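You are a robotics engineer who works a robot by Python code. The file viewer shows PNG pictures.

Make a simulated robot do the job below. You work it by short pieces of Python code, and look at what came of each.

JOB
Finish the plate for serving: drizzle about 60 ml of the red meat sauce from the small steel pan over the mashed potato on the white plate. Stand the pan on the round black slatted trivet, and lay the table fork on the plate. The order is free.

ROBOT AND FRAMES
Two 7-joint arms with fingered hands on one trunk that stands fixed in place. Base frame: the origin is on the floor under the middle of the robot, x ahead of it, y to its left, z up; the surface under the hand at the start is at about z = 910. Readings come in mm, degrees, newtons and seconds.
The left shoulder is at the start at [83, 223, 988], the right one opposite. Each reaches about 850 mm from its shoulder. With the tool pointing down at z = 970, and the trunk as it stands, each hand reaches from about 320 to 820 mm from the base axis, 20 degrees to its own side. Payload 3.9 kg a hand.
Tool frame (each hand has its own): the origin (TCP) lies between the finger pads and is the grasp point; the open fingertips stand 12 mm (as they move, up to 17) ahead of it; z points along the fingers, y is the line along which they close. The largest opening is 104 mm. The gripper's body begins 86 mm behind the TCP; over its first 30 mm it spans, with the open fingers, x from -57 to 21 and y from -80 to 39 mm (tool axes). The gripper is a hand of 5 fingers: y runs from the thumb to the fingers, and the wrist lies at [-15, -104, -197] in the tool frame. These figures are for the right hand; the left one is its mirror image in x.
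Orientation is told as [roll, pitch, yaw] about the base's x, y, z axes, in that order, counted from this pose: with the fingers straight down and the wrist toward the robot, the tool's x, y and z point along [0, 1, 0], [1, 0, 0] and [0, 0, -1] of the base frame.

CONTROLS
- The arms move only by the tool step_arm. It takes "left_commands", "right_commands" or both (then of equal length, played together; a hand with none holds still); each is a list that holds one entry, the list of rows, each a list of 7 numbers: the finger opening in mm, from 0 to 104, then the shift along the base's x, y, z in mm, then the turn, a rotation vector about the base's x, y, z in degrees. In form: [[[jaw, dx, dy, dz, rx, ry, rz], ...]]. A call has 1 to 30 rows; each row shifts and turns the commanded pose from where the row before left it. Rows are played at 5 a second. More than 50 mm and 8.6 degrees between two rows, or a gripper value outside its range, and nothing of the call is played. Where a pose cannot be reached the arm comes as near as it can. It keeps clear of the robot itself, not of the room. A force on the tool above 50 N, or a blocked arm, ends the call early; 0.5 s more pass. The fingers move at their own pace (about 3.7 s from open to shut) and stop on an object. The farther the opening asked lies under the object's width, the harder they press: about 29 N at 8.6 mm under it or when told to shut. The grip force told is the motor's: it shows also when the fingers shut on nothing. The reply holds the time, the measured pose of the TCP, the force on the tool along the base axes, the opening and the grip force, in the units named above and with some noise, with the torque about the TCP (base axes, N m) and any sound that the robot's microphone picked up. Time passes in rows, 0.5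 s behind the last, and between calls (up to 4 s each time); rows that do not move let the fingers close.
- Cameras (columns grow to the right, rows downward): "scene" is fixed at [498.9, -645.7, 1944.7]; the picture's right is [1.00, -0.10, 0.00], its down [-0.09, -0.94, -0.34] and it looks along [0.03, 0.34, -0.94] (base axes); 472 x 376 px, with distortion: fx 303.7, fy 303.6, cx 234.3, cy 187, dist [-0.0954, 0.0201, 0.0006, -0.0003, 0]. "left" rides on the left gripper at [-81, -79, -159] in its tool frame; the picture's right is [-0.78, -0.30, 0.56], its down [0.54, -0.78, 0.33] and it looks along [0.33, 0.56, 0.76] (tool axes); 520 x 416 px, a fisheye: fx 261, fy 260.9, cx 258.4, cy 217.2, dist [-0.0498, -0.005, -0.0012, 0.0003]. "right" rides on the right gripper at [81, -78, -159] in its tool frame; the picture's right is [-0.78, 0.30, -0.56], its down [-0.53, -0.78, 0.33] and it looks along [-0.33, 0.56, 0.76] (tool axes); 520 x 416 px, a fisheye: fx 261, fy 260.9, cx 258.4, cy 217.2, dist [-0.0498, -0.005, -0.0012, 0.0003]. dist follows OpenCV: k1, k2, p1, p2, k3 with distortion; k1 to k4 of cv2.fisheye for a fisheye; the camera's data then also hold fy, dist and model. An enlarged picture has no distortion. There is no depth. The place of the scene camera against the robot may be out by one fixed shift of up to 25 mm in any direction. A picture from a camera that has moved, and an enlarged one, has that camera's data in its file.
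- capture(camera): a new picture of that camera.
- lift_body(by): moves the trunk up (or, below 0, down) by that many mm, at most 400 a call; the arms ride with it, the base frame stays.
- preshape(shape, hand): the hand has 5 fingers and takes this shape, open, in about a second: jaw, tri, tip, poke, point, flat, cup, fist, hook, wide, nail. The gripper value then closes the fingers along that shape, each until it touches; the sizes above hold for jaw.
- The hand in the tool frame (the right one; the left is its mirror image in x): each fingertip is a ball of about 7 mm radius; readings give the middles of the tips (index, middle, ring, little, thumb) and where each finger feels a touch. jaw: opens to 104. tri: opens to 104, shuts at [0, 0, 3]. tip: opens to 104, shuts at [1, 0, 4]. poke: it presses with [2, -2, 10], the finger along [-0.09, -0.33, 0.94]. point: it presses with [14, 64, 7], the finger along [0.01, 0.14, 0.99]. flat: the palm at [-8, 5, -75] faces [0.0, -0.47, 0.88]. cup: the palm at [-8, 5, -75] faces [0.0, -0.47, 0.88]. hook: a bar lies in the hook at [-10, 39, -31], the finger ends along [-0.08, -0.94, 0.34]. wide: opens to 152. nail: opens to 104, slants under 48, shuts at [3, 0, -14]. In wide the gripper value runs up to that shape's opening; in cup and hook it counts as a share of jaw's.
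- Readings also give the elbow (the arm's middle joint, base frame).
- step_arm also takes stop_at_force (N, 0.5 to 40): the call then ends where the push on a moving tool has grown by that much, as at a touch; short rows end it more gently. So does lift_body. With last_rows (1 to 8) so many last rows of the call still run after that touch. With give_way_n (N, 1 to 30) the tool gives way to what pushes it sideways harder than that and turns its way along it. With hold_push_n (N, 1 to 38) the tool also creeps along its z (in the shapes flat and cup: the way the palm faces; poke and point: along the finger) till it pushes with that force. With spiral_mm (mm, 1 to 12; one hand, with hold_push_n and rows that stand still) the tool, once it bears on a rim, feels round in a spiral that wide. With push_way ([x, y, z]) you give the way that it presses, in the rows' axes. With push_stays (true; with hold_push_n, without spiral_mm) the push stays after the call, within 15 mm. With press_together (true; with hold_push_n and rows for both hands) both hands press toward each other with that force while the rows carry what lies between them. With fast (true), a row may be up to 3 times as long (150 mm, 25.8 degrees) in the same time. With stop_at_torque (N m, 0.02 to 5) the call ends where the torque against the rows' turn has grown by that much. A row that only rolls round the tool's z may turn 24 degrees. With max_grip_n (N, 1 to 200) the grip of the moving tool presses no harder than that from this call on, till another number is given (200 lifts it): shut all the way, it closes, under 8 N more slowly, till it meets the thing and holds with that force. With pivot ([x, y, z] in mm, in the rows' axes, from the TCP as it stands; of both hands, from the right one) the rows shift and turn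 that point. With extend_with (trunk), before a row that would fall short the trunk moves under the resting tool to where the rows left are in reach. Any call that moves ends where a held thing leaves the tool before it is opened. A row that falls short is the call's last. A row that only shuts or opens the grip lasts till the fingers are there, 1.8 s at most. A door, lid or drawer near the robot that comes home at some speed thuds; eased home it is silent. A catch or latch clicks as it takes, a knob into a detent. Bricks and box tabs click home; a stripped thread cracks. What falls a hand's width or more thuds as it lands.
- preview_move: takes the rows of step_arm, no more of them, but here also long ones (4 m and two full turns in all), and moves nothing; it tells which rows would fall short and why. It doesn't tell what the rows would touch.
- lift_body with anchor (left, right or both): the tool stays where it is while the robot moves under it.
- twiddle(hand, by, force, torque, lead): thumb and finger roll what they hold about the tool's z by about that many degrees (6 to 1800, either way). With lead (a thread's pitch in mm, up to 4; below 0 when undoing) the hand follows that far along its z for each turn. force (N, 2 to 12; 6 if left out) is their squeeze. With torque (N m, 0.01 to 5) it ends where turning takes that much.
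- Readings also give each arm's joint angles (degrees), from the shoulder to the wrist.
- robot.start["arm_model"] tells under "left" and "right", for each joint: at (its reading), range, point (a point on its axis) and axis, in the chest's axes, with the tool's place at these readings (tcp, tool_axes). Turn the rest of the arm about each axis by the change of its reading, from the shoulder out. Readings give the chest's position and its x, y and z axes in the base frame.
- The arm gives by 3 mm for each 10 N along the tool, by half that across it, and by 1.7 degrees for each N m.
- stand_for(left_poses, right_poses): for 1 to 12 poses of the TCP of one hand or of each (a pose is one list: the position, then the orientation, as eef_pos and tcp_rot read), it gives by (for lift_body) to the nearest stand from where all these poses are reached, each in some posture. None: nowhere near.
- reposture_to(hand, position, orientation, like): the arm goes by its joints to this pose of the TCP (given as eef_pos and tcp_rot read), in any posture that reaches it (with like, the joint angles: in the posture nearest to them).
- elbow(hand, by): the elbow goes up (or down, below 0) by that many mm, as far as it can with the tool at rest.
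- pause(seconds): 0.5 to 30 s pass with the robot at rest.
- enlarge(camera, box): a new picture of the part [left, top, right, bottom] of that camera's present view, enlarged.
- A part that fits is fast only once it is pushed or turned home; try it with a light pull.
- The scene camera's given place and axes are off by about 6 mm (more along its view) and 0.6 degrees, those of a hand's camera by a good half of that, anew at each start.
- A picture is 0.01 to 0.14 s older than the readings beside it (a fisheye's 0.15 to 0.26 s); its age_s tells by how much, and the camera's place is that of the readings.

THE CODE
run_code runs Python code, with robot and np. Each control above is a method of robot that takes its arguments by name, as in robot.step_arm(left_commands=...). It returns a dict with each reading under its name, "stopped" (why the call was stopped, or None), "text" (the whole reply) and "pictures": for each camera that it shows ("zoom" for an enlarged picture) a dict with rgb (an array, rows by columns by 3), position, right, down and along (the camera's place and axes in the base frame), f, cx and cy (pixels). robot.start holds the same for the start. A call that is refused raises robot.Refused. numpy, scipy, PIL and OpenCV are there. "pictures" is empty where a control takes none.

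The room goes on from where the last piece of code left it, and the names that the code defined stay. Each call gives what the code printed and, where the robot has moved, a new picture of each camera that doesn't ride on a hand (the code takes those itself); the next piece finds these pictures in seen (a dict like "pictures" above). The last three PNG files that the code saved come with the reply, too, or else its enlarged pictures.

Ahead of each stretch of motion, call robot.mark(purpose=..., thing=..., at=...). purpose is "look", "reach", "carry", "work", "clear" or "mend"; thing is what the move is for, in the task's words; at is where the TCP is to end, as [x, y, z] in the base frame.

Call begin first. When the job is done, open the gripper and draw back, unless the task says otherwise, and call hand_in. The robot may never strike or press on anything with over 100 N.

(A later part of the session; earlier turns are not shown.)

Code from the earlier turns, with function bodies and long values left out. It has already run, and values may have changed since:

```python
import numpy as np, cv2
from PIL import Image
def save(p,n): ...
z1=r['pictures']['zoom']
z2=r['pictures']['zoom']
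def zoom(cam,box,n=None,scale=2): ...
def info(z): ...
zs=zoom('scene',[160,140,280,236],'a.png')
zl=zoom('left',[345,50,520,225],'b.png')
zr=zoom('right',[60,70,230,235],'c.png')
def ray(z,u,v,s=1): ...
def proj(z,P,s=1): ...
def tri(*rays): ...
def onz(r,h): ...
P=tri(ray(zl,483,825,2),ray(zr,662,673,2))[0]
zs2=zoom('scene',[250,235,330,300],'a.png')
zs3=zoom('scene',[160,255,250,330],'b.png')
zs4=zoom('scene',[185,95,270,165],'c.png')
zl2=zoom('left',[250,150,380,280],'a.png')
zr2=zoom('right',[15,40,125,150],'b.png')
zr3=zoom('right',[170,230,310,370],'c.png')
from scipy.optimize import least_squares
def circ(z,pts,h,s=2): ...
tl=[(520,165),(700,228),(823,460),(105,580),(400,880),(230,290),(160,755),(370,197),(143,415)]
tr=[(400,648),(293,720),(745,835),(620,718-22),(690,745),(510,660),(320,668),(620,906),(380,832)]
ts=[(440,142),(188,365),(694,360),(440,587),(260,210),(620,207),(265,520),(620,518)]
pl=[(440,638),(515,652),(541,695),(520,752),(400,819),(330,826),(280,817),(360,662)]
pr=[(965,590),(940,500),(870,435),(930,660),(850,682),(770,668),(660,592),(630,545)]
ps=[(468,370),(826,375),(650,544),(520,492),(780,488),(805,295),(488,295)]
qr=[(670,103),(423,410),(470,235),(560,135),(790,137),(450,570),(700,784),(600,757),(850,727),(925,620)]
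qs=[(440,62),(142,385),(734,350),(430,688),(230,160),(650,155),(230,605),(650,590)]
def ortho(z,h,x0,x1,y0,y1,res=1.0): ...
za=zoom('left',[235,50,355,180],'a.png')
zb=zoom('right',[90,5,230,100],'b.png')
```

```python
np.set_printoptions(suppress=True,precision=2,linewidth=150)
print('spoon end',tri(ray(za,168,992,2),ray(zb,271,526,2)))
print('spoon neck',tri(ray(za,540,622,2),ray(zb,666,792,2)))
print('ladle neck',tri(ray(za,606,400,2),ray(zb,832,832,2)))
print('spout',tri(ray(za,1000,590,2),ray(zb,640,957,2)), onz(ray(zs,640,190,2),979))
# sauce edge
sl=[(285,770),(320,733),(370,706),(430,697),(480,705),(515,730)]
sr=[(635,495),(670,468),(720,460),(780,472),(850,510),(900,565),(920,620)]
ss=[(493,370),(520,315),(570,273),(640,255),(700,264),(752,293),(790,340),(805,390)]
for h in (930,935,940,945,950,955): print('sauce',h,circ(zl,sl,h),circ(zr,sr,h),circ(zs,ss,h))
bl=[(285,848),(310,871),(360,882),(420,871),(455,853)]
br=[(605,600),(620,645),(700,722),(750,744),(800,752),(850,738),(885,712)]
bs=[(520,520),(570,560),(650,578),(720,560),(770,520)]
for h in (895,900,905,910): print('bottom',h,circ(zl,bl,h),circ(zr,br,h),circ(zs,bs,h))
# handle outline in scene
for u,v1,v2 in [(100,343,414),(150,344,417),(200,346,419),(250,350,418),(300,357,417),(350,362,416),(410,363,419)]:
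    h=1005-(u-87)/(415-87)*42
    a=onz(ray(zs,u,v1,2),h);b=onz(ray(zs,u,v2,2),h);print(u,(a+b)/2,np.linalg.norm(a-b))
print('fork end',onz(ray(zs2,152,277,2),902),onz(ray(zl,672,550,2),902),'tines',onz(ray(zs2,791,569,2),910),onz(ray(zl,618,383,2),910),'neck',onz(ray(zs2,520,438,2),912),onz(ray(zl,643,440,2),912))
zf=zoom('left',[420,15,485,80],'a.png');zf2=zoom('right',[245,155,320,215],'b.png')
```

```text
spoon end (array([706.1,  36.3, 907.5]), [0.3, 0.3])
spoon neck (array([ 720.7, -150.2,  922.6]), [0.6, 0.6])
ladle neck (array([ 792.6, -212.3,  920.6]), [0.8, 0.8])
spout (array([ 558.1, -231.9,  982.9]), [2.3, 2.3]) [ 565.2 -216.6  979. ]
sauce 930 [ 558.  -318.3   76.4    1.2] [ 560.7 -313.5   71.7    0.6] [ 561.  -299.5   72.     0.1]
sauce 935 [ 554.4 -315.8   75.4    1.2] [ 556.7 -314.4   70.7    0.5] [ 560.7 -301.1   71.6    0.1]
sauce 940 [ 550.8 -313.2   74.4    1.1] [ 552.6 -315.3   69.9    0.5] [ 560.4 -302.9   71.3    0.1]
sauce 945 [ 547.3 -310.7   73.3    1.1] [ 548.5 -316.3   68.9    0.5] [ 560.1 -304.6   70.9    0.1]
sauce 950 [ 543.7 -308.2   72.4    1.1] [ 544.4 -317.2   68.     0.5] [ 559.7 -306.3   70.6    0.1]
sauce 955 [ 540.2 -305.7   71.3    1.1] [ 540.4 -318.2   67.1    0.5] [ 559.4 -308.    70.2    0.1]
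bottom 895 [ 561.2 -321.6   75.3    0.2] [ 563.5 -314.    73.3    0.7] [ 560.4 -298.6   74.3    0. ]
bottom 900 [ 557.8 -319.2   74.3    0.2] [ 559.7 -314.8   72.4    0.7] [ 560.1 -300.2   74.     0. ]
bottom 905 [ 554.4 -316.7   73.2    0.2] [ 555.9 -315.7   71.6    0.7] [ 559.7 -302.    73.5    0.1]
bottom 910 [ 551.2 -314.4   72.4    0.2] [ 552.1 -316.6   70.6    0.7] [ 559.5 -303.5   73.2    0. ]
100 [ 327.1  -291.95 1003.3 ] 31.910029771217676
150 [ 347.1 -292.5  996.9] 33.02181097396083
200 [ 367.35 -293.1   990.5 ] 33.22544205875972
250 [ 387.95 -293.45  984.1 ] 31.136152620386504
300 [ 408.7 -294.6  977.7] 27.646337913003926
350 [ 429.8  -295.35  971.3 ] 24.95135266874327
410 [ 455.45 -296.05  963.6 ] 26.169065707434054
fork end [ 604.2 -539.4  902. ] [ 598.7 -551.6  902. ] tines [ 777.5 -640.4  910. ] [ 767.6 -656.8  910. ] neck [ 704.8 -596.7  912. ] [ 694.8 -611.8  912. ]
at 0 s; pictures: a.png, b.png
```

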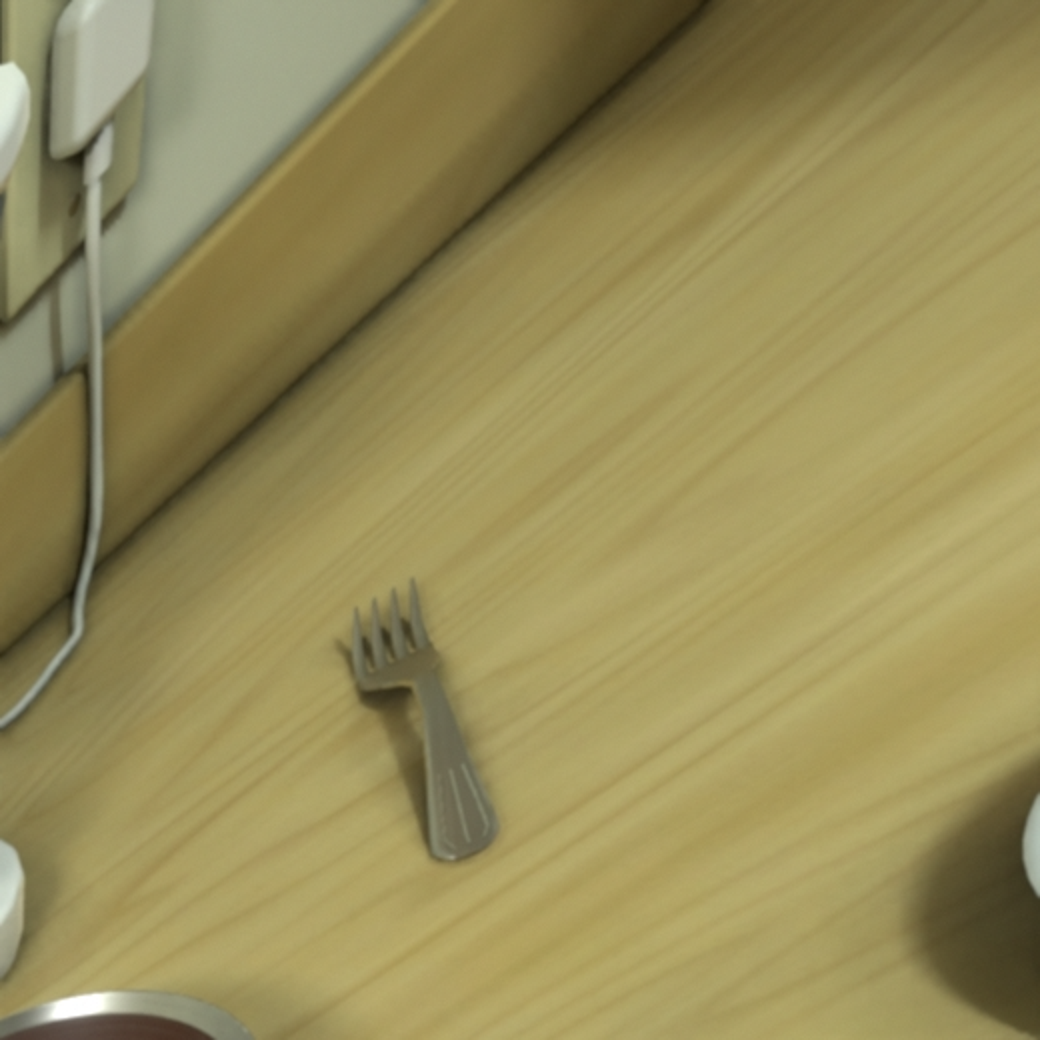

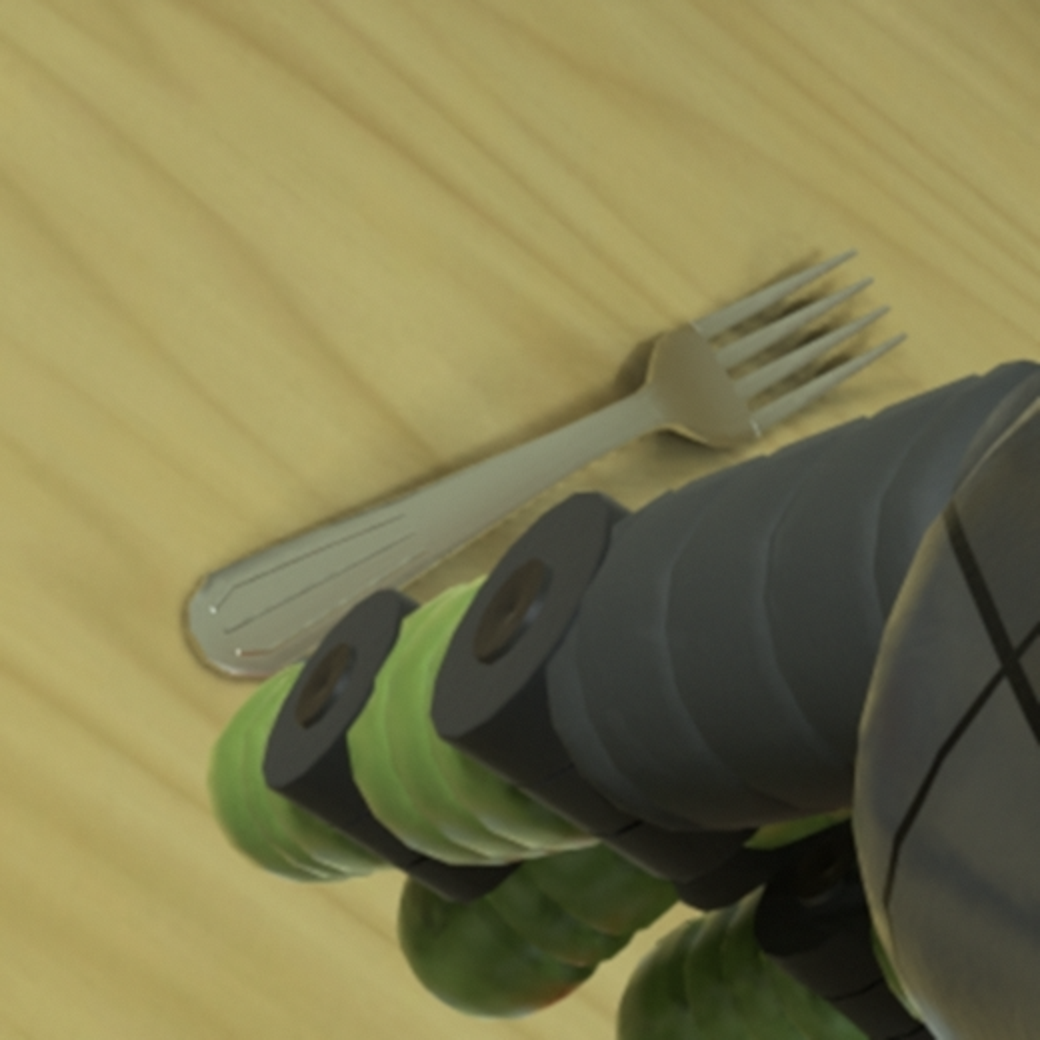

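```python
from scipy.spatial.transform import Rotation as Rot, Slerp
R0=np.array([[0,1,0],[1,0,0],[0,0,-1.]]).T
def rpy2R(r): return Rot.from_euler('xyz',r,degrees=True).as_matrix()@R0
def R2rpy(R): return Rot.from_matrix(R@R0.T).as_euler('xyz',degrees=True)
def rv(ax,a): ax=np.array(ax,float); return Rot.from_rotvec(ax/np.linalg.norm(ax)*np.radians(a)).as_matrix()
AM=robot.start['arm_model']
def fk(side,q,cp=None,ca=None):
    m=AM[side]; cp=np.array(robot.start['chest position'] if cp is None else cp); C=np.array(robot.start['chest axes'] if ca is None else ca).T
    Rr=np.eye(3);t=np.zeros(3);pts=[]
    for i in range(7):
        p=np.array(m['point'][i]);pts.append(cp+C@(Rr@p+t))
        Ri=rv(m['axis'][i],q[i]-m['at'][i])
        t=Rr@(p-Ri@p)+t;Rr=Rr@Ri
    return cp+C@(Rr@np.array(m['tcp'])+t), C@Rr@np.array(m['tool_axes']).T, np.array(pts)
print(fk('right',robot.start['right_joint angles']))
print(fk('left',robot.start['left_joint angles']))
def ik(side,P,R,q0,dz=0,w=0.02):
    m=AM[side];lo,hi=np.array(m['range']).T;cp=np.array(robot.start['chest position'])+[0,0,dz]
    q0=np.clip(q0,lo+2.1,hi-2.1)
    def f(q):
        p,r,_=fk(side,q,cp);return np.r_[p-P,5*np.degrees(Rot.from_matrix(r@R.T).as_rotvec()),w*(q-q0)]
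    s=least_squares(f,q0,bounds=(lo+2,hi-2));e=np.linalg.norm(s.fun[:6])
    return s.x,e,fk(side,s.x,cp)[2]
r=robot.capture(camera='scene');print(r.keys(),r['text'])
print('fork',tri(ray(zf,468,857,2),ray(zf2,200,652,2)),tri(ray(zf,425,678,2),ray(zf2,652,408,2)),tri(ray(zf,356,608,2),ray(zf2,856,251,2)),tri(ray(zf,413,578,2),ray(zf2,906,336,2)))
z5=zoom('scene',[0,180,300,376],'a.png')
z6=zoom('right',[120,230,420,416],'b.png')
z7=zoom('scene',[20,0,240,280],'c.png')
```

```text
(array([ 322.08, -464.82, 1161.52]), array([[-0.,  1., -0.],
       [ 1.,  0., -0.],
       [-0., -0., -1.]]), array([[  82.95, -153.69,  988.16],
       [  82.94, -223.19,  988.1 ],
       [  56.55, -308.35, 1029.57],
       [   9.08, -504.41, 1140.44],
       [  72.32, -508.24, 1216.19],
       [ 217.67, -479.6 , 1358.85],
       [ 250.84, -479.61, 1314.91]]))
(array([ 366.2 ,  -42.9 , 1150.33]), array([[ 0.,  1.,  0.],
       [ 1., -0.,  0.],
       [ 0.,  0., -1.]]), array([[  83.08,  153.41,  988.11],
       [  83.08,  222.91,  988.16],
       [ 153.36,  234.3 , 1055.98],
       [ 312.86,  242.99, 1221.71],
       [ 306.24,  157.82, 1271.35],
       [ 261.8 ,  -27.91, 1347.67],
       [ 294.96,  -27.96, 1303.72]]))
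dict_keys(['stopped', 'text', 'taken', 'pictures']) taken
fork (array([ 596.4, -547.9,  905.4]), [1.2, 1.2]) (array([ 688.9, -603.4,  922.7]), [2.1, 2.1]) (array([ 763.1, -636.7,  921.1]), [1.7, 1.7]) (array([ 752.6, -652.7,  921.3]), [1.8, 1.8])
at 0 s; pictures: a.png, b.png, c.png
```

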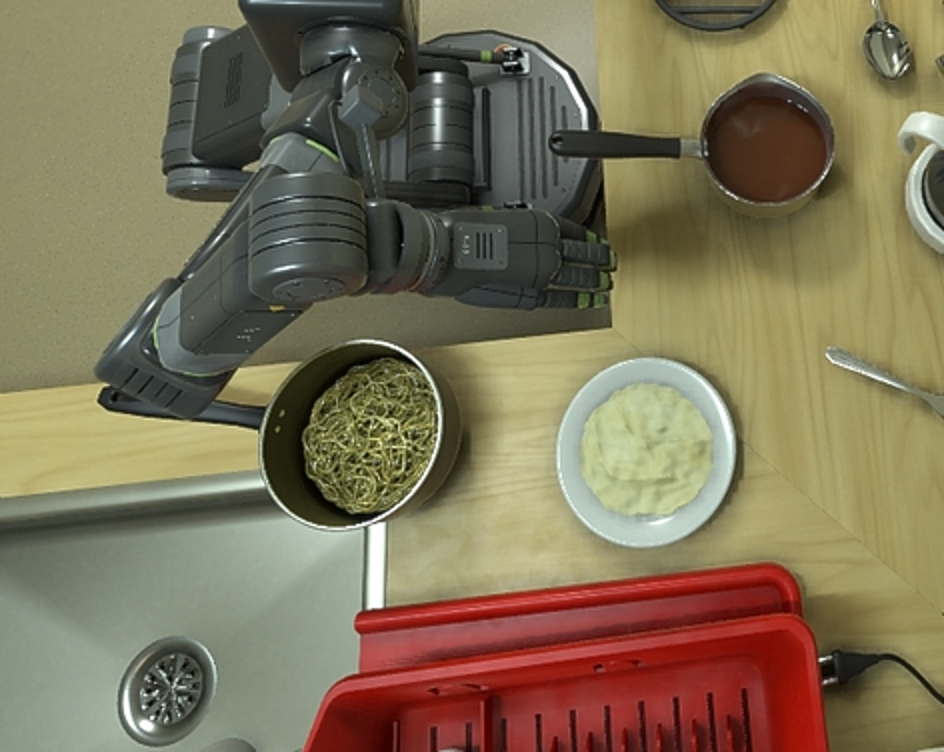

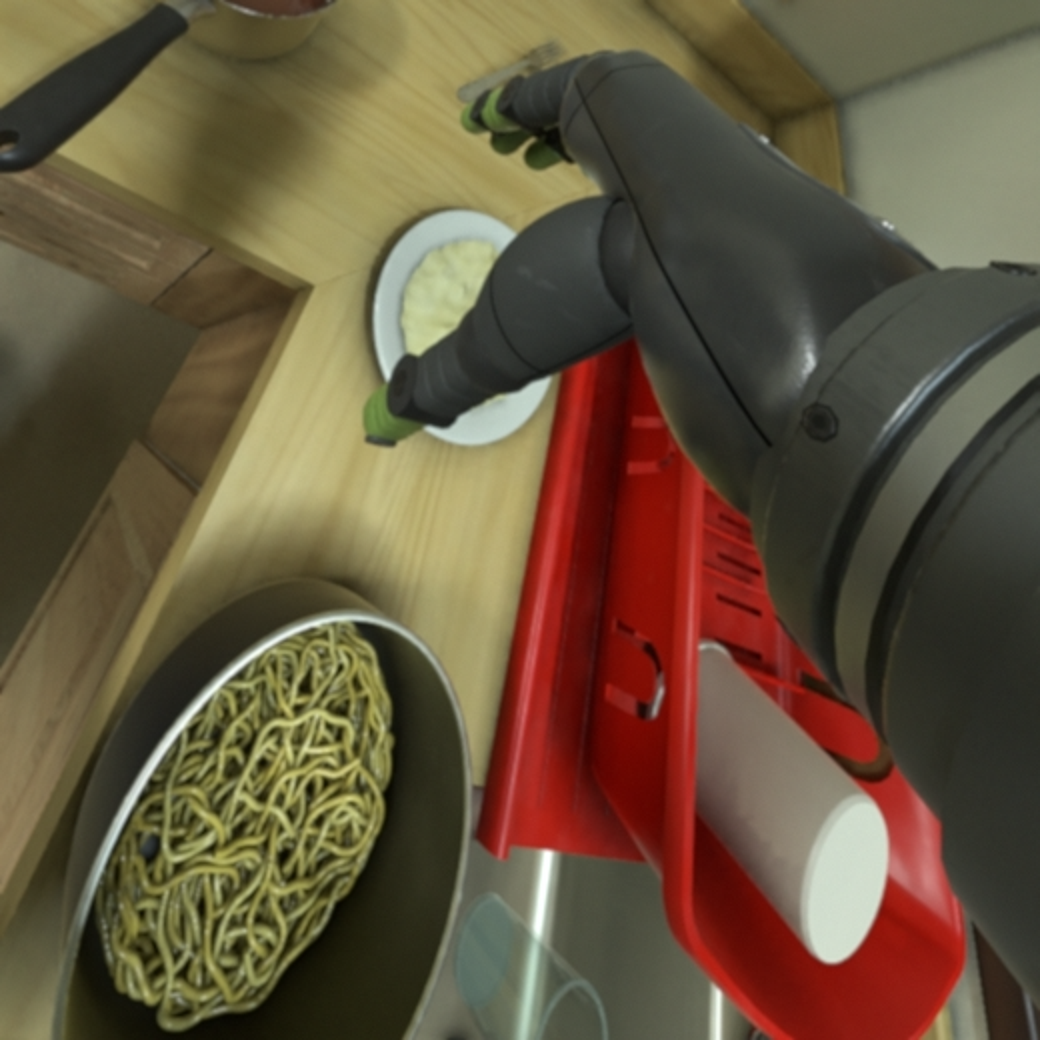

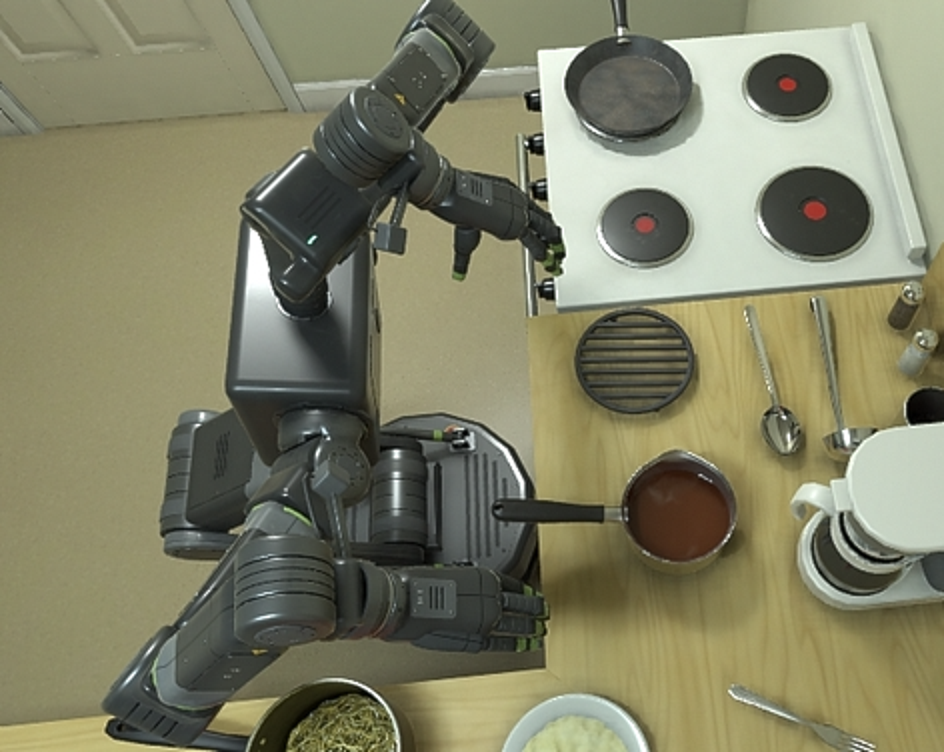

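```python
potr=[(350,613),(440,665),(471,810),(450,950),(250,652),(140,790),(75,920)]
pots=[(260,440),(350,338),(445,430),(350,530),(288,370),(420,490)]
for h in (1000,1020,1040,1060,1080):print(h,circ(z6,potr,h),circ(z5,pots,h))
print('rack',onz(ray(z5,780,565,2),930),onz(ray(z5,360,613,2),930),onz(ray(z5,790,615,2),1020),onz(ray(z5,345,680,2),1020))
print('coffee',onz(ray(z1,320,225),1020),onz(ray(z1,370,200),1200),onz(ray(z1,327,270),930))
PAN0=np.array([555,-316,905.]);YAW0=-3.1;SL=16.
a=np.array([np.cos(np.radians(SL)),0,-np.sin(np.radians(SL))])
def grip(phi,gx=-150,bar=np.array([-18,30,-42.]),rev=False):
    x=a;y=np.array([0,-1.,0])
    if rev: x=-a;y=-y
    Rg=rv(a,phi)@np.array([x,y,np.cross(x,y)]).T
    g=np.array([gx,0,56+(-98-gx)*np.tan(np.radians(SL))])
    return g-Rg@bar,Rg
SP=np.array([0,85,75.])
def panpose(yaw,tilt,spout=None,origin=None):
    Rp=rv([0,0,1],yaw)@rv([1,0,0],-tilt)
    return (np.array(spout)-Rp@SP if origin is None else np.array(origin,float)),Rp
def tcp(pp,g): return pp[0]+pp[1]@g[0],pp[1]@g[1]
q0=np.array(robot.start['right_joint angles'])
P0=np.array(robot.start['right_eef_pos']);Rs=rpy2R(robot.start['right_tcp_rot'])
def track(A,B,q,dz,n=8,side='right'):
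    sl=Slerp([0,1],Rot.from_matrix([A[1],B[1]]));em=0
    for t in np.linspace(0,1,n+1)[1:]:
        q,e,pts=ik(side,A[0]+(B[0]-A[0])*t,sl(t).as_matrix(),q,dz);em=max(em,e)
    return q,em,pts
for dz in (0,200):
  for phi,yp,yt in [(-15,-20,70),(10,-20,60),(60,-30,40),(100,-70,20)]:
    g=grip(phi);print('dz',dz,'phi',phi)
    A=(P0+[0,0,dz],Rs);q=q0
    for nm,pp in [('pick',panpose(YAW0,0,origin=PAN0)),('over',panpose(yp,0,spout=[394,-634,1040])),('pour',panpose(yp,38,spout=[394,-634,1010])),('triv',panpose(yt,0,origin=[520,-49,921]))]:
        B=tcp(pp,g);q,e,pts=track(A,B,q,dz);A=B
        print('  ',nm,B[0].round(),q.round(),round(e,1),'elb',pts[3].round(),'wr',pts[5].round())
```

```text
1000 [ 108.6 -580.1   88.2    0.9] [ 106.1 -579.    94.     1.1]
1020 [ 117.2 -567.9   82.7    0.8] [ 114.4 -580.4   92.     1.1]
1040 [ 125.7 -555.7   77.1    0.8] [ 122.7 -581.8   90.     1. ]
1060 [ 134.2 -543.5   71.6    0.7] [ 131.1 -583.2   88.     1. ]
1080 [ 142.8 -531.3   66.     0.7] [ 139.4 -584.6   86.     1. ]
rack [ 525.7 -751.8  930. ] [  93.9 -754.5  930. ] [ 528.  -785.1 1020. ] [ 119.  -798.4 1020. ]
coffee [ 702.7 -324.6 1020. ] [ 725.  -362.3 1200. ] [ 721.8 -366.1  930. ]
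dz 0 phi -15
   pick [ 410. -290.  924.] [ -23.  145.   45.  117.  109. -113.  142.] 34.6 elb [ 263. -400. 1198.] wr [ 430. -171. 1090.]
   over [ 234. -647.  984.] [  37.  133.  -29.  108.   80. -104.   96.] 10.7 elb [  19. -471. 1193.] wr [ 315. -515. 1146.]
   pour [ 227. -666. 1007.] [  18.  137.  -32.  119.   58. -113.  120.] 0.0 elb [  89. -453. 1223.] wr [ 331. -470. 1041.]
   triv [ 453. -180.  940.] [ -35.  145.   75.  132.   75. -106.  101.] 10.7 elb [ 301. -395. 1163.] wr [ 321.  -99. 1102.]
dz 0 phi 10
   pick [ 415. -272.  936.] [ -17.  145.   41.  106.  125. -104.  134.] 0.0 elb [ 241. -400. 1214.] wr [ 462. -205. 1145.]
   over [ 243. -630.  996.] [  39.  127.  -24.   90.   96. -111.   86.] 0.0 elb [  21. -491. 1167.] wr [ 308. -581. 1205.]
   pour [ 238. -646. 1005.] [  28.  134.  -25.  110.   75. -111.  108.] 0.0 elb [  51. -464. 1209.] wr [ 342. -490. 1127.]
   triv [ 417. -154.  952.] [ -41.  145.   86.  117.  100. -113.  103.] 13.7 elb [ 316. -395. 1143.] wr [ 376.  -98. 1161.]
dz 0 phi 60
   pick [ 427. -258.  976.] [ -1. 138.  11.  99. 162. -85. 106.] 0.0 elb [ 167. -439. 1220.] wr [ 458. -378. 1162.]
   over [ 263. -597. 1036.] [  23.  134.  -46.   59.  160. -113.   73.] 0.0 elb [  66. -469. 1205.] wr [ 237. -719. 1222.]
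   pour [ 266. -594. 1027.] [  23.  145.  -34.   81.  132. -100.   94.] 0.0 elb [  61. -420. 1250.] wr [ 309. -594. 1247.]
   triv [386. -94. 992.] [-35. 145.  69.  95. 149. -99. 110.] 0.0 elb [ 301. -396. 1162.] wr [ 492. -161. 1178.]
dz 0 phi 100
   pick [ 435. -273. 1006.] [-20. 100.  43.  98. 162. -84. 119.] 0.0 elb [ 133. -544. 1036.] wr [ 428. -486. 1076.]
   over [ 306. -536. 1066.] [-33.  59. 107. 105. 124. -95. 170.] 0.0 elb [ -35. -513.  888.] wr [ 108. -612. 1136.]
   pour [ 331. -526. 1061.] [ -64.   74.  127.   95.  115. -113.  170.] 48.7 elb [   7. -543.  986.] wr [ 201. -601. 1211.]
   triv [ 392.  -57. 1022.] [-64. 124.  95. 108. 159. -73. 130.] 39.8 elb [ 280. -483. 1029.] wr [ 469. -255. 1092.]
dz 200 phi -15
   pick [ 410. -290.  924.] [ -63.  145.   55.  113.   89. -113.  160.] 9.0 elb [ 356. -398. 1238.] wr [ 446. -149. 1089.]
   over [ 234. -647.  984.] [ 17. 122. -41. 115.  70. -85. 124.] 0.0 elb [  93. -507. 1352.] wr [ 315. -515. 1146.]
   pour [ 227. -666. 1007.] [ -21.  120.  -20.  113.   57. -113.  150.] 0.0 elb [ 191. -509. 1307.] wr [ 331. -470. 1041.]
   triv [ 453. -180.  940.] [ -64.  145.   60.  136.   41. -104.  116.] 19.1 elb [ 358. -397. 1233.] wr [ 323. -121. 1112.]
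dz 200 phi 10
   pick [ 415. -272.  936.] [-42. 145.  36. 113. 107. -83. 148.] 0.0 elb [ 321. -401. 1327.] wr [ 462. -206. 1145.]
   over [ 243. -630.  996.] [ 28. 124. -46. 103.  95. -78. 103.] 0.0 elb [  58. -504. 1356.] wr [ 308. -581. 1205.]
   pour [ 238. -646. 1005.] [  2. 124. -29. 114.  71. -96. 138.] 0.0 elb [ 140. -501. 1353.] wr [ 342. -490. 1127.]
   triv [ 417. -154.  952.] [ -64.  145.   73.  127.   75. -101.  116.] 16.3 elb [ 358. -396. 1237.] wr [ 378. -102. 1166.]
dz 200 phi 60
   pick [ 427. -258.  976.] [-24. 131.  11. 107. 150. -57. 102.] 0.0 elb [ 235. -467. 1347.] wr [ 458. -378. 1162.]
   over [ 263. -597. 1036.] [ 26. 123. -59.  76. 156. -84.  71.] 0.0 elb [  62. -508. 1350.] wr [ 237. -719. 1222.]
   pour [ 266. -594. 1027.] [  5. 143. -48.  99. 140. -61.  97.] 0.0 elb [ 137. -431. 1436.] wr [ 309. -594. 1247.]
   triv [386. -94. 992.] [-51. 145.  56. 106. 133. -75. 105.] 0.0 elb [ 341. -398. 1292.] wr [ 492. -161. 1178.]
dz 200 phi 100
   pick [ 435. -273. 1006.] [-51. 101.  41.  97. 162. -70.  88.] 0.0 elb [ 160. -542. 1207.] wr [ 428. -486. 1076.]
   over [ 306. -536. 1066.] [-61.  40.  80. 110. 138. -62. 127.] 0.0 elb [-147. -449. 1124.] wr [ 108. -612. 1136.]
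   pour [ 331. -526. 1061.] [-64.  59.  96. 114. 109. -87. 167.] 0.0 elb [ -68. -513. 1160.] wr [ 216. -573. 1247.]
   triv [ 392.  -57. 1022.] [-64. 128.  58. 110. 162. -56.  96.] 4.2 elb [ 295. -472. 1219.] wr [ 467. -255. 1096.]
at 0 s; pictures: none, as the robot has not moved
```

```python
robot.mark(purpose='reach',thing='small steel pan',at=[415,-280,932])
r=robot.preshape(shape='hook',hand='right');print(r['text'])
Rr=robot.capture(camera='right')['pictures']['right'];Image.fromarray(Rr['rgb']).resize((1040,832),Image.BICUBIC).save('a.png')
z8=zoom('scene',[110,180,210,260],'b.png')
z9=zoom('right',[220,150,400,330],'c.png')
```

```text
time_s: 1.6
left_eef_pos: [366.9, -44.8, 1148.6]
left_tcp_rot: [0.2, 0.2, -0.1]
left_contact_force: [0.7, -0.4, -0.7]
left_ft_torque: [0.01, 0.01, -0.03]
left_gripper_width: 103.4
left_gripper_force: 0.1
left_shape: jaw
left_fingertips: [[-6.2, 57.9, 3.8], [10.5, 59.5, 3.2], [28.0, 59.7, 0.0], [42.6, 56.7, -19.1], [-0.6, -58.4, 2.4]]
left_joint angles: [148.8, 6.7, -65.4, 90.1, 97.8, -115.2, 86.7]
left_elbow: [314.9, 243.0, 1222.9]
right_eef_pos: [322.7, -466.3, 1158.6]
right_tcp_rot: [0.1, 0.1, 0.1]
right_contact_force: [-0.6, 0.2, -0.3]
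right_ft_torque: [-0.01, 0.0, -0.04]
right_gripper_width: 40.0
right_gripper_force: 0.0
right_shape: hook
right_fingertips: [[8.4, 34.0, -16.4], [-10.7, 38.8, -9.8], [-27.7, 34.7, -12.5], [-47.6, 24.3, -27.9], [48.6, 49.7, -42.7]]
right_joint angles: [47.2, 119.9, 14.3, 91.0, 120.3, -97.4, 8.0]
right_elbow: [7.2, -504.0, 1139.4]
trunk travel left (down, up): [-121.0, 270.0]
chest position: [45.0, -2.3, 997.7]
chest axes: [[0.9667, 0.0005, -0.2559], [0.0, 1.0, 0.0022], [0.2559, -0.0021, 0.9667]]
at 2 s; pictures: scene, a.png, b.png, c.png
```

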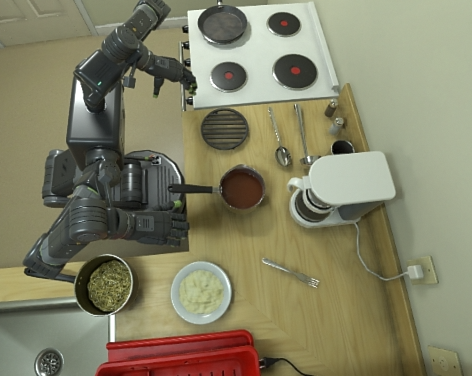

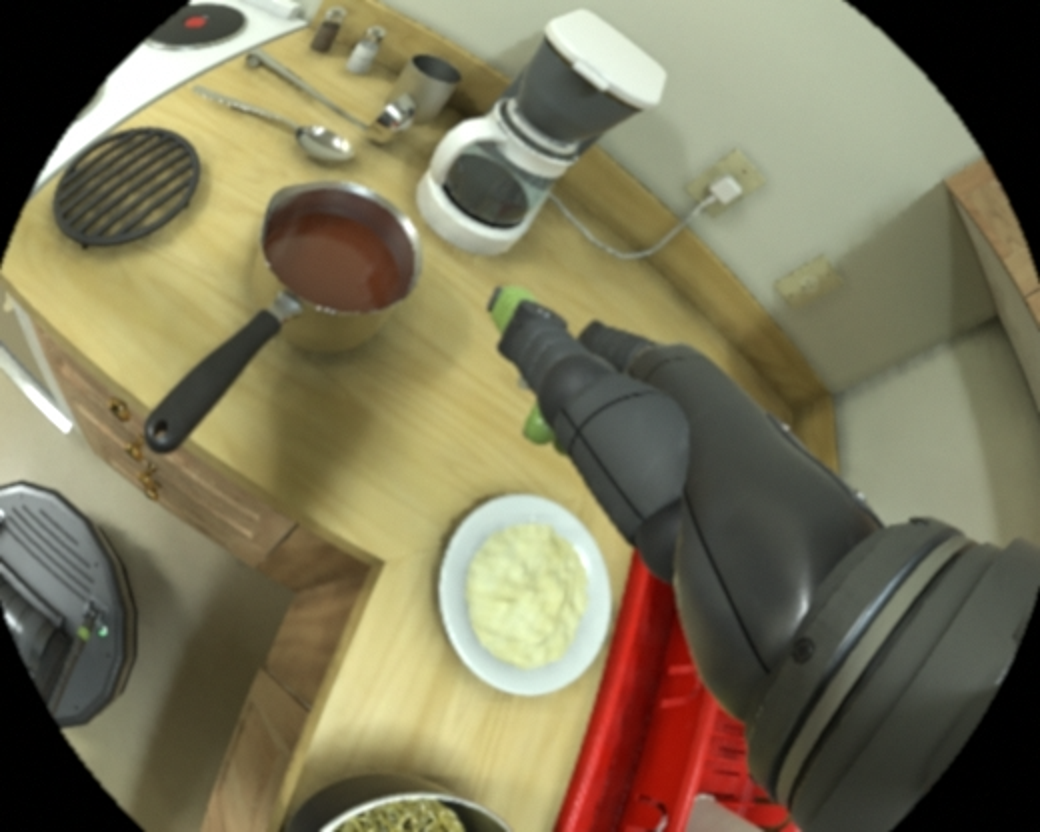

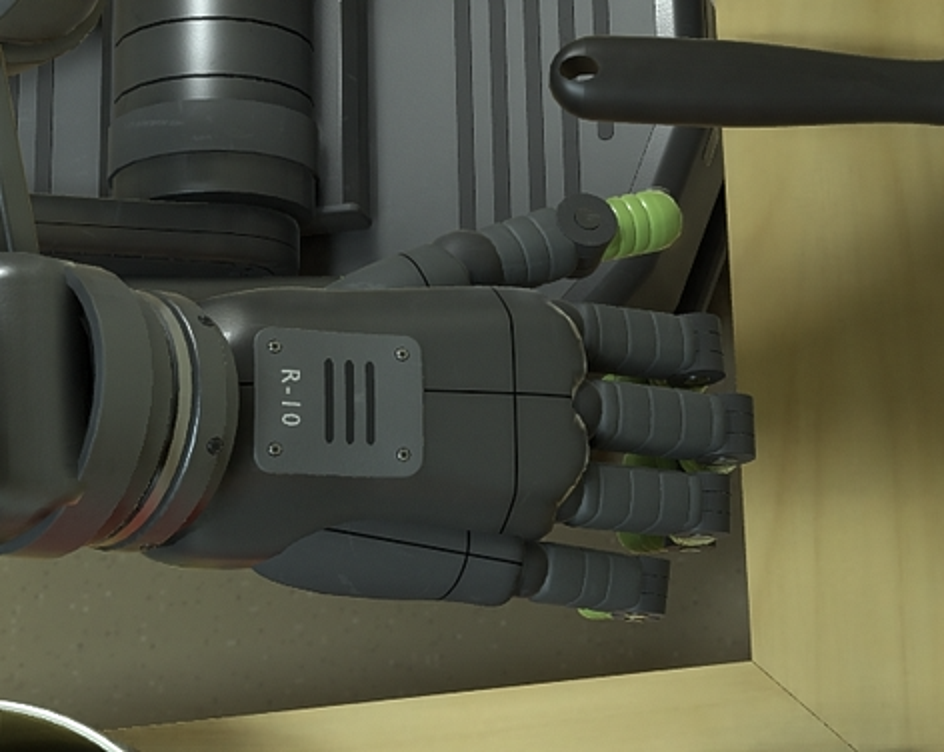

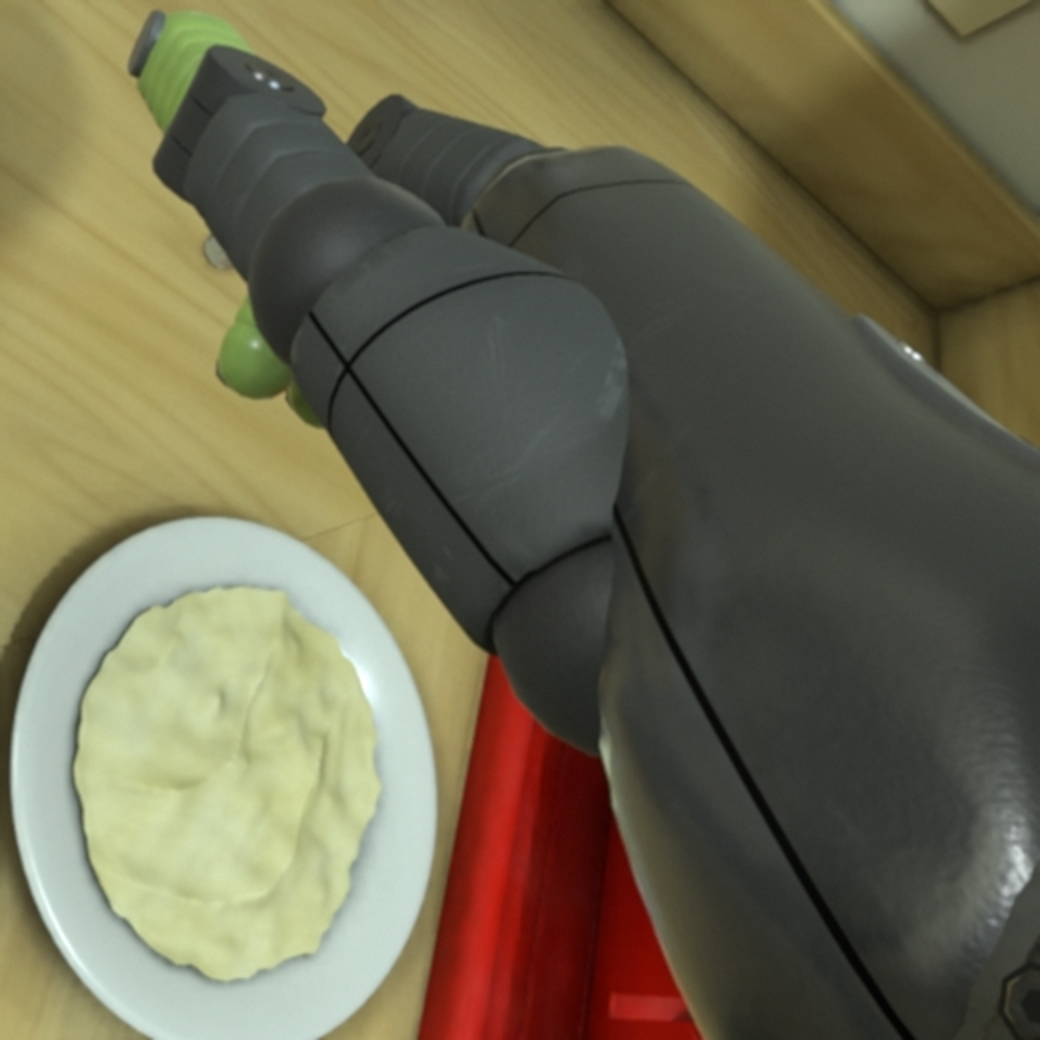

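```python
Pn=np.array(r['right_eef_pos']);Rn=rpy2R(r['right_tcp_rot'])
U=np.array([0,.882,.471]);N=np.array([0,-.471,.882]);PALM=np.array([0,5,-75.])
def hand(p): p=np.array(p)-PALM;return np.array([p[0],p@U,p@N]).round(1)
def shifted(z,s): z=dict(z);z['position']=z['position']+np.array(s);return z
th=Pn+Rn@np.array(r['right_fingertips'][4]);print('thumb proj',proj(z8,th,2),proj(z9,th,2),onz(ray(z8,658,218,2),th[2])-th)
sh=th-onz(ray(z8,658,218,2),th[2]);z8s=shifted(z8,sh)
for nm,a1,a2 in [('IP',(585,232),(228,122)),('MCP',(460,265),(345,275))]:
    P,e=tri(ray(z8s,*a1,2),ray(z9,*a2,2));print(nm,hand(Rn.T@(P-Pn)),e)
hl=zoom('left',[425,120,520,220]);hr=zoom('right',[65,135,160,230]);hs=zoom('scene',[160,160,235,220])
Image.fromarray(np.hstack([hl['rgb'],hr['rgb']])).resize((2080,1040),Image.BICUBIC).save('a.png')
# handle frame
Rp0=rv([0,0,1],YAW0);ax=Rp0@a;ay=Rp0@np.array([0,1,0.]);az=np.cross(ax,ay);H0=np.array([457.3,-309.8,961])
def edges(z,s):
    c=H0+ax*s;v=z['position']-c;v-=ax*(v@ax);D=np.linalg.norm(v);v/=D;w=np.cross(v,ax)
    t=np.arange(-28,28,0.1);uv=proj(z,c+t[:,None]*w).astype(np.float32)
    g=cv2.remap(z['rgb'].astype(np.float32),uv[None,:,0],uv[None,:,1],cv2.INTER_LINEAR)[0]
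    return t,g,w
rows=[]
for z in (hl,shifted(hs,[-2,-13.5,0]),hr):
    im=np.array([edges(z,s)[1] for s in np.arange(-160,30,0.2)]).transpose(1,0,2)[::2]
    w=edges(z,0)[2];print(w@ay,w@az);rows.append(im)
Image.fromarray(np.vstack(rows).clip(0,255).astype(np.uint8)).save('b.png')
```

```text
thumb proj [[632.89 248.84]] [[187.61  50.12]] [7.21 8.19 0.  ]
IP [43.  33.3  6. ] [0.0, 0.0]
MCP [31.6 -1.6  1.9] [0.9, 0.9]
0.8538753932363669 -0.5204774854164587
0.9407205225092553 0.339182691966901
0.9552834945234141 0.29569146942570806
at 2 s; pictures: b.png
```

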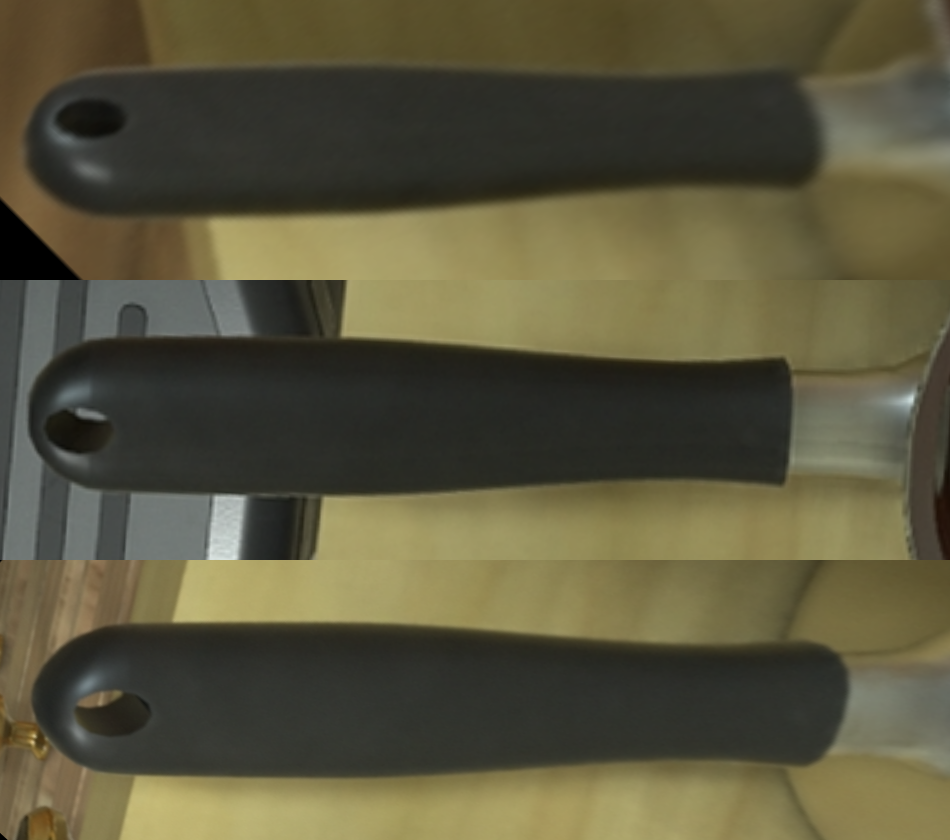

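```python
HF=np.array([[1,0,0],U,N]).T; HF=Rot.from_matrix(HF).as_matrix()
def gripw(psi,s=-52,diag=9,slope=7,hp=(-18,33,14.5),rev=False):
    # world pose of TCP; psi = roll of palm about handle (0 = palm flat on top)
    d=np.array([1,np.tan(np.radians(diag)),np.tan(np.radians(slope))]);d/=np.linalg.norm(d)
    n=np.array([0,0,1.]);n-=d*(n@d);n/=np.linalg.norm(n)
    Fh=HF@np.array([d,np.cross(n,d),n]).T
    dw=-ax if rev else ax
    Fw=rv(ax,psi)@np.array([dw,np.cross(-az,dw),-az]).T
    R=Fw@Fh.T
    return H0+ax*s-R@(PALM+HF@np.array(hp)),R
def topan(T): return Rp0.T@(T[0]-PAN0),Rp0.T@T[1]
lo,hi=np.array(AM['right']['range']).T
def ikm(P,R,q0,dz=0):
    cp=np.array(robot.start['chest position'])+[0,0,dz]
    def f(q):
        p,r,_=fk('right',q,cp);m=np.minimum(q-lo,hi-q)
        return np.r_[p-P,5*np.degrees(Rot.from_matrix(r@R.T).as_rotvec()),0.003*(q-q0),0.5*np.exp(-m/12)]
    s=least_squares(f,q0);return s.x,np.minimum(s.x-lo,hi-s.x).min(),fk('right',s.x,cp)[2]
def trackm(A,B,q,dz,n=4):
    sl=Slerp([0,1],Rot.from_matrix([A[1],B[1]]));em=99
    for t in np.linspace(0,1,n+1)[1:]:
        q,e,pts=ikm(A[0]+(B[0]-A[0])*t,sl(t).as_matrix(),q,dz);em=min(em,e)
    return q,em,pts
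for dz in (0,130,260):
  for rev,psi,yp,yt in [(False,0,0,85),(False,20,0,85),(True,0,-60,0),(True,-15,-60,0)]:
    g=topan(gripw(psi,rev=rev,s=-40 if rev else -52));print('dz',dz,'rev',rev,'psi',psi)
    A=(P0+[0,0,dz],Rs);q=q0
    for nm,pp in [('pick',panpose(YAW0,0,origin=PAN0)),('over',panpose(yp,0,spout=[394,-634,1040])),('pour',panpose(yp,38,spout=[394,-634,1010])),('triv',panpose(yt,0,origin=[520,-49,921]))]:
        B=tcp(pp,g);q,e,pts=trackm(A,B,q,dz);A=B
        print('  ',nm,B[0].round(),q.round(),round(e,1),'elb',pts[3].round(),'wr',pts[5].round())
```

```text
dz 0 rev False psi 0
   pick [ 416. -303.  919.] [ -27.  153.   47.  122.   99. -118.  148.] -5.8 elb [ 292. -360. 1201.] wr [ 403. -121. 1050.]
   over [ 255. -713.  979.] [ 72. 128. -52. 117.  48. -82.  76.] 5.2 elb [ -69. -492. 1099.] wr [ 231. -533. 1109.]
   pour [ 255. -734. 1011.] [ 86. 123. -77. 126.  -6. -91.  85.] 18.3 elb [ -69. -509. 1044.] wr [ 231. -511. 1002.]
   triv [ 502. -187.  935.] [112.  58. -78. 141.  43. -89.  70.] -11.4 elb [ 273. -490. 1015.] wr [ 320. -195. 1065.]
dz 0 rev False psi 20
   pick [ 419. -285.  924.] [ -22.  145.   49.  118.  107. -110.  145.] 1.9 elb [ 261. -398. 1201.] wr [ 417. -156. 1107.]
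   over [ 256. -696.  984.] [ 63. 126. -40. 104.  72. -88.  69.] 11.6 elb [ -43. -496. 1120.] wr [ 248. -567. 1166.]
   pour [ 256. -717. 1004.] [ 71. 125. -56. 123.  26. -93.  88.] 20.6 elb [ -54. -502. 1094.] wr [ 248. -503. 1068.]
   triv [ 485. -184.  940.] [-24. 132.  61. 129.  77. -72.  77.] -1.9 elb [ 234. -456. 1163.] wr [ 356. -182. 1123.]
dz 0 rev True psi 0
   pick [ 382. -311.  929.] [  60.   70.  -24.   92.  149. -101.  -46.] 13.4 elb [ 181. -528.  915.] wr [ 461. -496. 1027.]
   over [ 230. -528.  989.] [ -43.   59.  102.   87.  143. -102.  -31.] 12.4 elb [ -49. -514.  911.] wr [ 118. -695. 1087.]
   pour [ 219. -535. 1025.] [ -68.   76.  131.   84.  125. -125.  -12.] -9.8 elb [  14. -544.  993.] wr [ 193. -652. 1213.]
   triv [347. -53. 945.] [-62. 123.  85. 119. 162. -51. -47.] 2.1 elb [ 272. -488. 1030.] wr [ 435. -233. 1043.]
dz 0 rev True psi -15
   pick [ 382. -324.  932.] [-43. 106.  65.  91. 156. -99. -59.] 7.9 elb [ 179. -533. 1038.] wr [ 474. -473. 1071.]
   over [ 219. -536.  992.] [ -55.   65.  111.   84.  139. -111.  -29.] 3.6 elb [ -35. -528.  953.] wr [ 145. -695. 1131.]
   pour [ 212. -540. 1035.] [ -79.   84.  144.   80.  120. -139.   -7.] -23.6 elb [  59. -550. 1006.] wr [ 239. -640. 1233.]
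   triv [347. -66. 948.] [-55. 129.  84. 114. 155. -62. -34.] -5.1 elb [ 290. -467. 1062.] wr [ 448. -210. 1087.]
dz 130 rev False psi 0
   pick [ 416. -303.  919.] [ -51.  152.   48.  122.   87. -117.  164.] -5.3 elb [ 359. -362. 1228.] wr [ 403. -121. 1050.]
   over [ 255. -713.  979.] [ 47. 129. -65. 122.  35. -67. 111.] 5.0 elb [ -11. -489. 1286.] wr [ 231. -533. 1110.]
   pour [ 255. -734. 1011.] [  59.  114.  -85.  121.  -10. -102.  117.] 13.1 elb [   4. -531. 1202.] wr [ 231. -511. 1002.]
   triv [ 502. -187.  935.] [ 86.  59. -84. 142.  13. -84.  75.] -9.6 elb [ 262. -492. 1061.] wr [ 320. -195. 1065.]
dz 130 rev False psi 20
   pick [ 419. -285.  924.] [ -45.  143.   52.  122.   92. -106.  159.] 4.3 elb [ 322. -409. 1244.] wr [ 417. -156. 1107.]
   over [ 256. -696.  984.] [ 58. 127. -60. 112.  63. -70.  88.] 10.4 elb [ -33. -497. 1258.] wr [ 248. -567. 1167.]
   pour [ 256. -717. 1004.] [ 58. 119. -72. 125.  15. -93. 114.] 19.3 elb [ -10. -519. 1227.] wr [ 248. -503. 1068.]
   triv [ 485. -184.  940.] [-42. 133.  54. 136.  50. -71.  94.] -7.9 elb [ 285. -454. 1235.] wr [ 356. -182. 1123.]
dz 130 rev True psi 0
   pick [ 382. -311.  929.] [ 57.  75. -48.  90. 149. -92. -71.] 12.7 elb [ 161. -535. 1053.] wr [ 461. -496. 1027.]
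   over [ 230. -528.  989.] [132. 130. -98.  90. 143. -94. -54.] 3.5 elb [ -91. -486. 1026.] wr [ 118. -695. 1087.]
   pour [ 219. -535. 1025.] [ 90. 123. -68.  96. 135. -94. -38.] 19.2 elb [ -70. -509. 1168.] wr [ 193. -652. 1213.]
   triv [347. -53. 945.] [ 81.  56. -76. 118. 140. -52. -49.] 16.4 elb [ 267. -485. 1044.] wr [ 435. -233. 1043.]
dz 130 rev True psi -15
   pick [ 382. -324.  932.] [ 66.  73. -50.  92. 137. -97. -61.] 17.7 elb [ 177. -532. 1059.] wr [ 474. -473. 1071.]
   over [ 219. -536.  992.] [113. 125. -89.  90. 143. -95. -54.] 14.5 elb [ -87. -503. 1094.] wr [ 145. -694. 1131.]
   pour [ 212. -540. 1035.] [ 64. 123. -54.  94. 136. -95. -39.] 19.7 elb [ -33. -507. 1235.] wr [ 239. -640. 1233.]
   triv [347. -66. 948.] [ 77.  49. -62. 116. 123. -69. -27.] 18.6 elb [ 289. -459. 1021.] wr [ 448. -210. 1087.]
dz 260 rev False psi 0
   pick [ 416. -303.  919.] [ -72.  155.   46.  111.   74. -113.  169.] -8.3 elb [ 387. -347. 1251.] wr [ 403. -121. 1050.]
   over [ 255. -713.  979.] [  6. 119. -56. 116.  22. -65. 147.] 4.1 elb [ 117. -517. 1390.] wr [ 231. -533. 1110.]
   pour [ 255. -734. 1011.] [  19.   97.  -65.  107.   -7. -110.  137.] 5.4 elb [  90. -551. 1268.] wr [ 231. -511. 1002.]
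   triv [ 502. -187.  935.] [ 45.  53. -65. 131. -13. -73.  69.] 3.6 elb [ 199. -472. 1068.] wr [ 320. -195. 1065.]
dz 260 rev False psi 20
   pick [ 419. -285.  924.] [-64. 147.  47. 116.  78. -98. 167.] 0.5 elb [ 362. -392. 1289.] wr [ 417. -156. 1107.]
   over [ 256. -696.  984.] [ 17. 124. -58. 111.  49. -46. 124.] 12.6 elb [  87. -505. 1416.] wr [ 248. -567. 1167.]
   pour [ 256. -717. 1004.] [ 19. 106. -60. 115.  12. -95. 140.] 19.8 elb [  88. -543. 1323.] wr [ 248. -503. 1068.]
   triv [ 485. -184.  940.] [ 52.  48. -58. 130.  15. -88.  61.] 1.5 elb [ 234. -454. 1070.] wr [ 356. -182. 1122.]
dz 260 rev True psi 0
   pick [ 382. -311.  929.] [ 56.  67. -64.  78. 146. -88. -89.] 12.8 elb [ 183. -519. 1147.] wr [ 461. -496. 1027.]
   over [ 230. -528.  989.] [-37.  46.  62.  83. 135. -92. -69.] 17.4 elb [ -83. -470. 1108.] wr [ 118. -695. 1087.]
   pour [ 219. -535. 1025.] [-46.  55.  75.  98. 111. -97. -37.] 17.5 elb [ -65. -502. 1158.] wr [ 193. -652. 1213.]
   triv [347. -53. 945.] [ 31.  30. -26. 107. 103. -83. -46.] 23.4 elb [ 179. -381.  977.] wr [ 435. -233. 1043.]
dz 260 rev True psi -15
   pick [ 382. -324.  932.] [ 61.  68. -63.  84. 133. -88. -78.] 25.2 elb [ 189. -521. 1159.] wr [ 474. -473. 1071.]
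   over [ 219. -536.  992.] [ 118.  124. -114.   86.  141.  -84.  -72.] 11.1 elb [ -80. -504. 1202.] wr [ 145. -694. 1131.]
   pour [ 212. -540. 1035.] [ 90. 116. -86.  98. 121. -87. -39.] 24.3 elb [ -38. -527. 1281.] wr [ 239. -640. 1233.]
   triv [347. -66. 948.] [ 81.  50. -90. 109. 127. -53. -50.] 22.5 elb [ 291. -460. 1156.] wr [ 448. -210. 1087.]
at 2 s; pictures: none, as the robot has not moved
```

```python
def pose6(T): return [float(v) for v in np.r_[T[0],R2rpy(T[1])]]
G=gripw(0,s=-41,slope=9,hp=(-18,33,14.7),rev=True);g=topan(G);print(pose6(G))
ps=[pose6(tcp(pp,g)) for pp in [panpose(YAW0,0,origin=PAN0),panpose(-60,0,spout=[394,-634,1060]),panpose(-60,45,spout=[394,-634,1010]),panpose(0,0,origin=[520,-49,921])]]
print(robot.stand_for(right_poses=ps)['text'])
for yaw in (58,-122):
  for lean in (0,15,30,40):
    Rf=rv([np.cos(np.radians(58)),np.sin(np.radians(58)),0],-lean)@rpy2R([0,0,yaw])
    print(yaw,lean,Rf[:,2],robot.stand_for(right_poses=[pose6((np.array([655,-583,912.]),Rf))])['text'])
```

```text
[379.25766318008374, -310.4520794075174, 930.8325155386623, 28.39038441227605, -29.03729216136579, 82.10456582237599]
by: 0.0
58 0 [ 0.  0. -1.] by: None
58 15 [ 0.22 -0.14 -0.97] by: None
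58 30 [ 0.42 -0.26 -0.87] by: None
58 40 [ 0.55 -0.34 -0.77] by: 0.0
-122 0 [ 0.  0. -1.] by: None
-122 15 [ 0.22 -0.14 -0.97] by: None
-122 30 [ 0.42 -0.26 -0.87] by: -100.0
-122 40 [ 0.55 -0.34 -0.77] by: -100.0
at 2 s; pictures: scene
```

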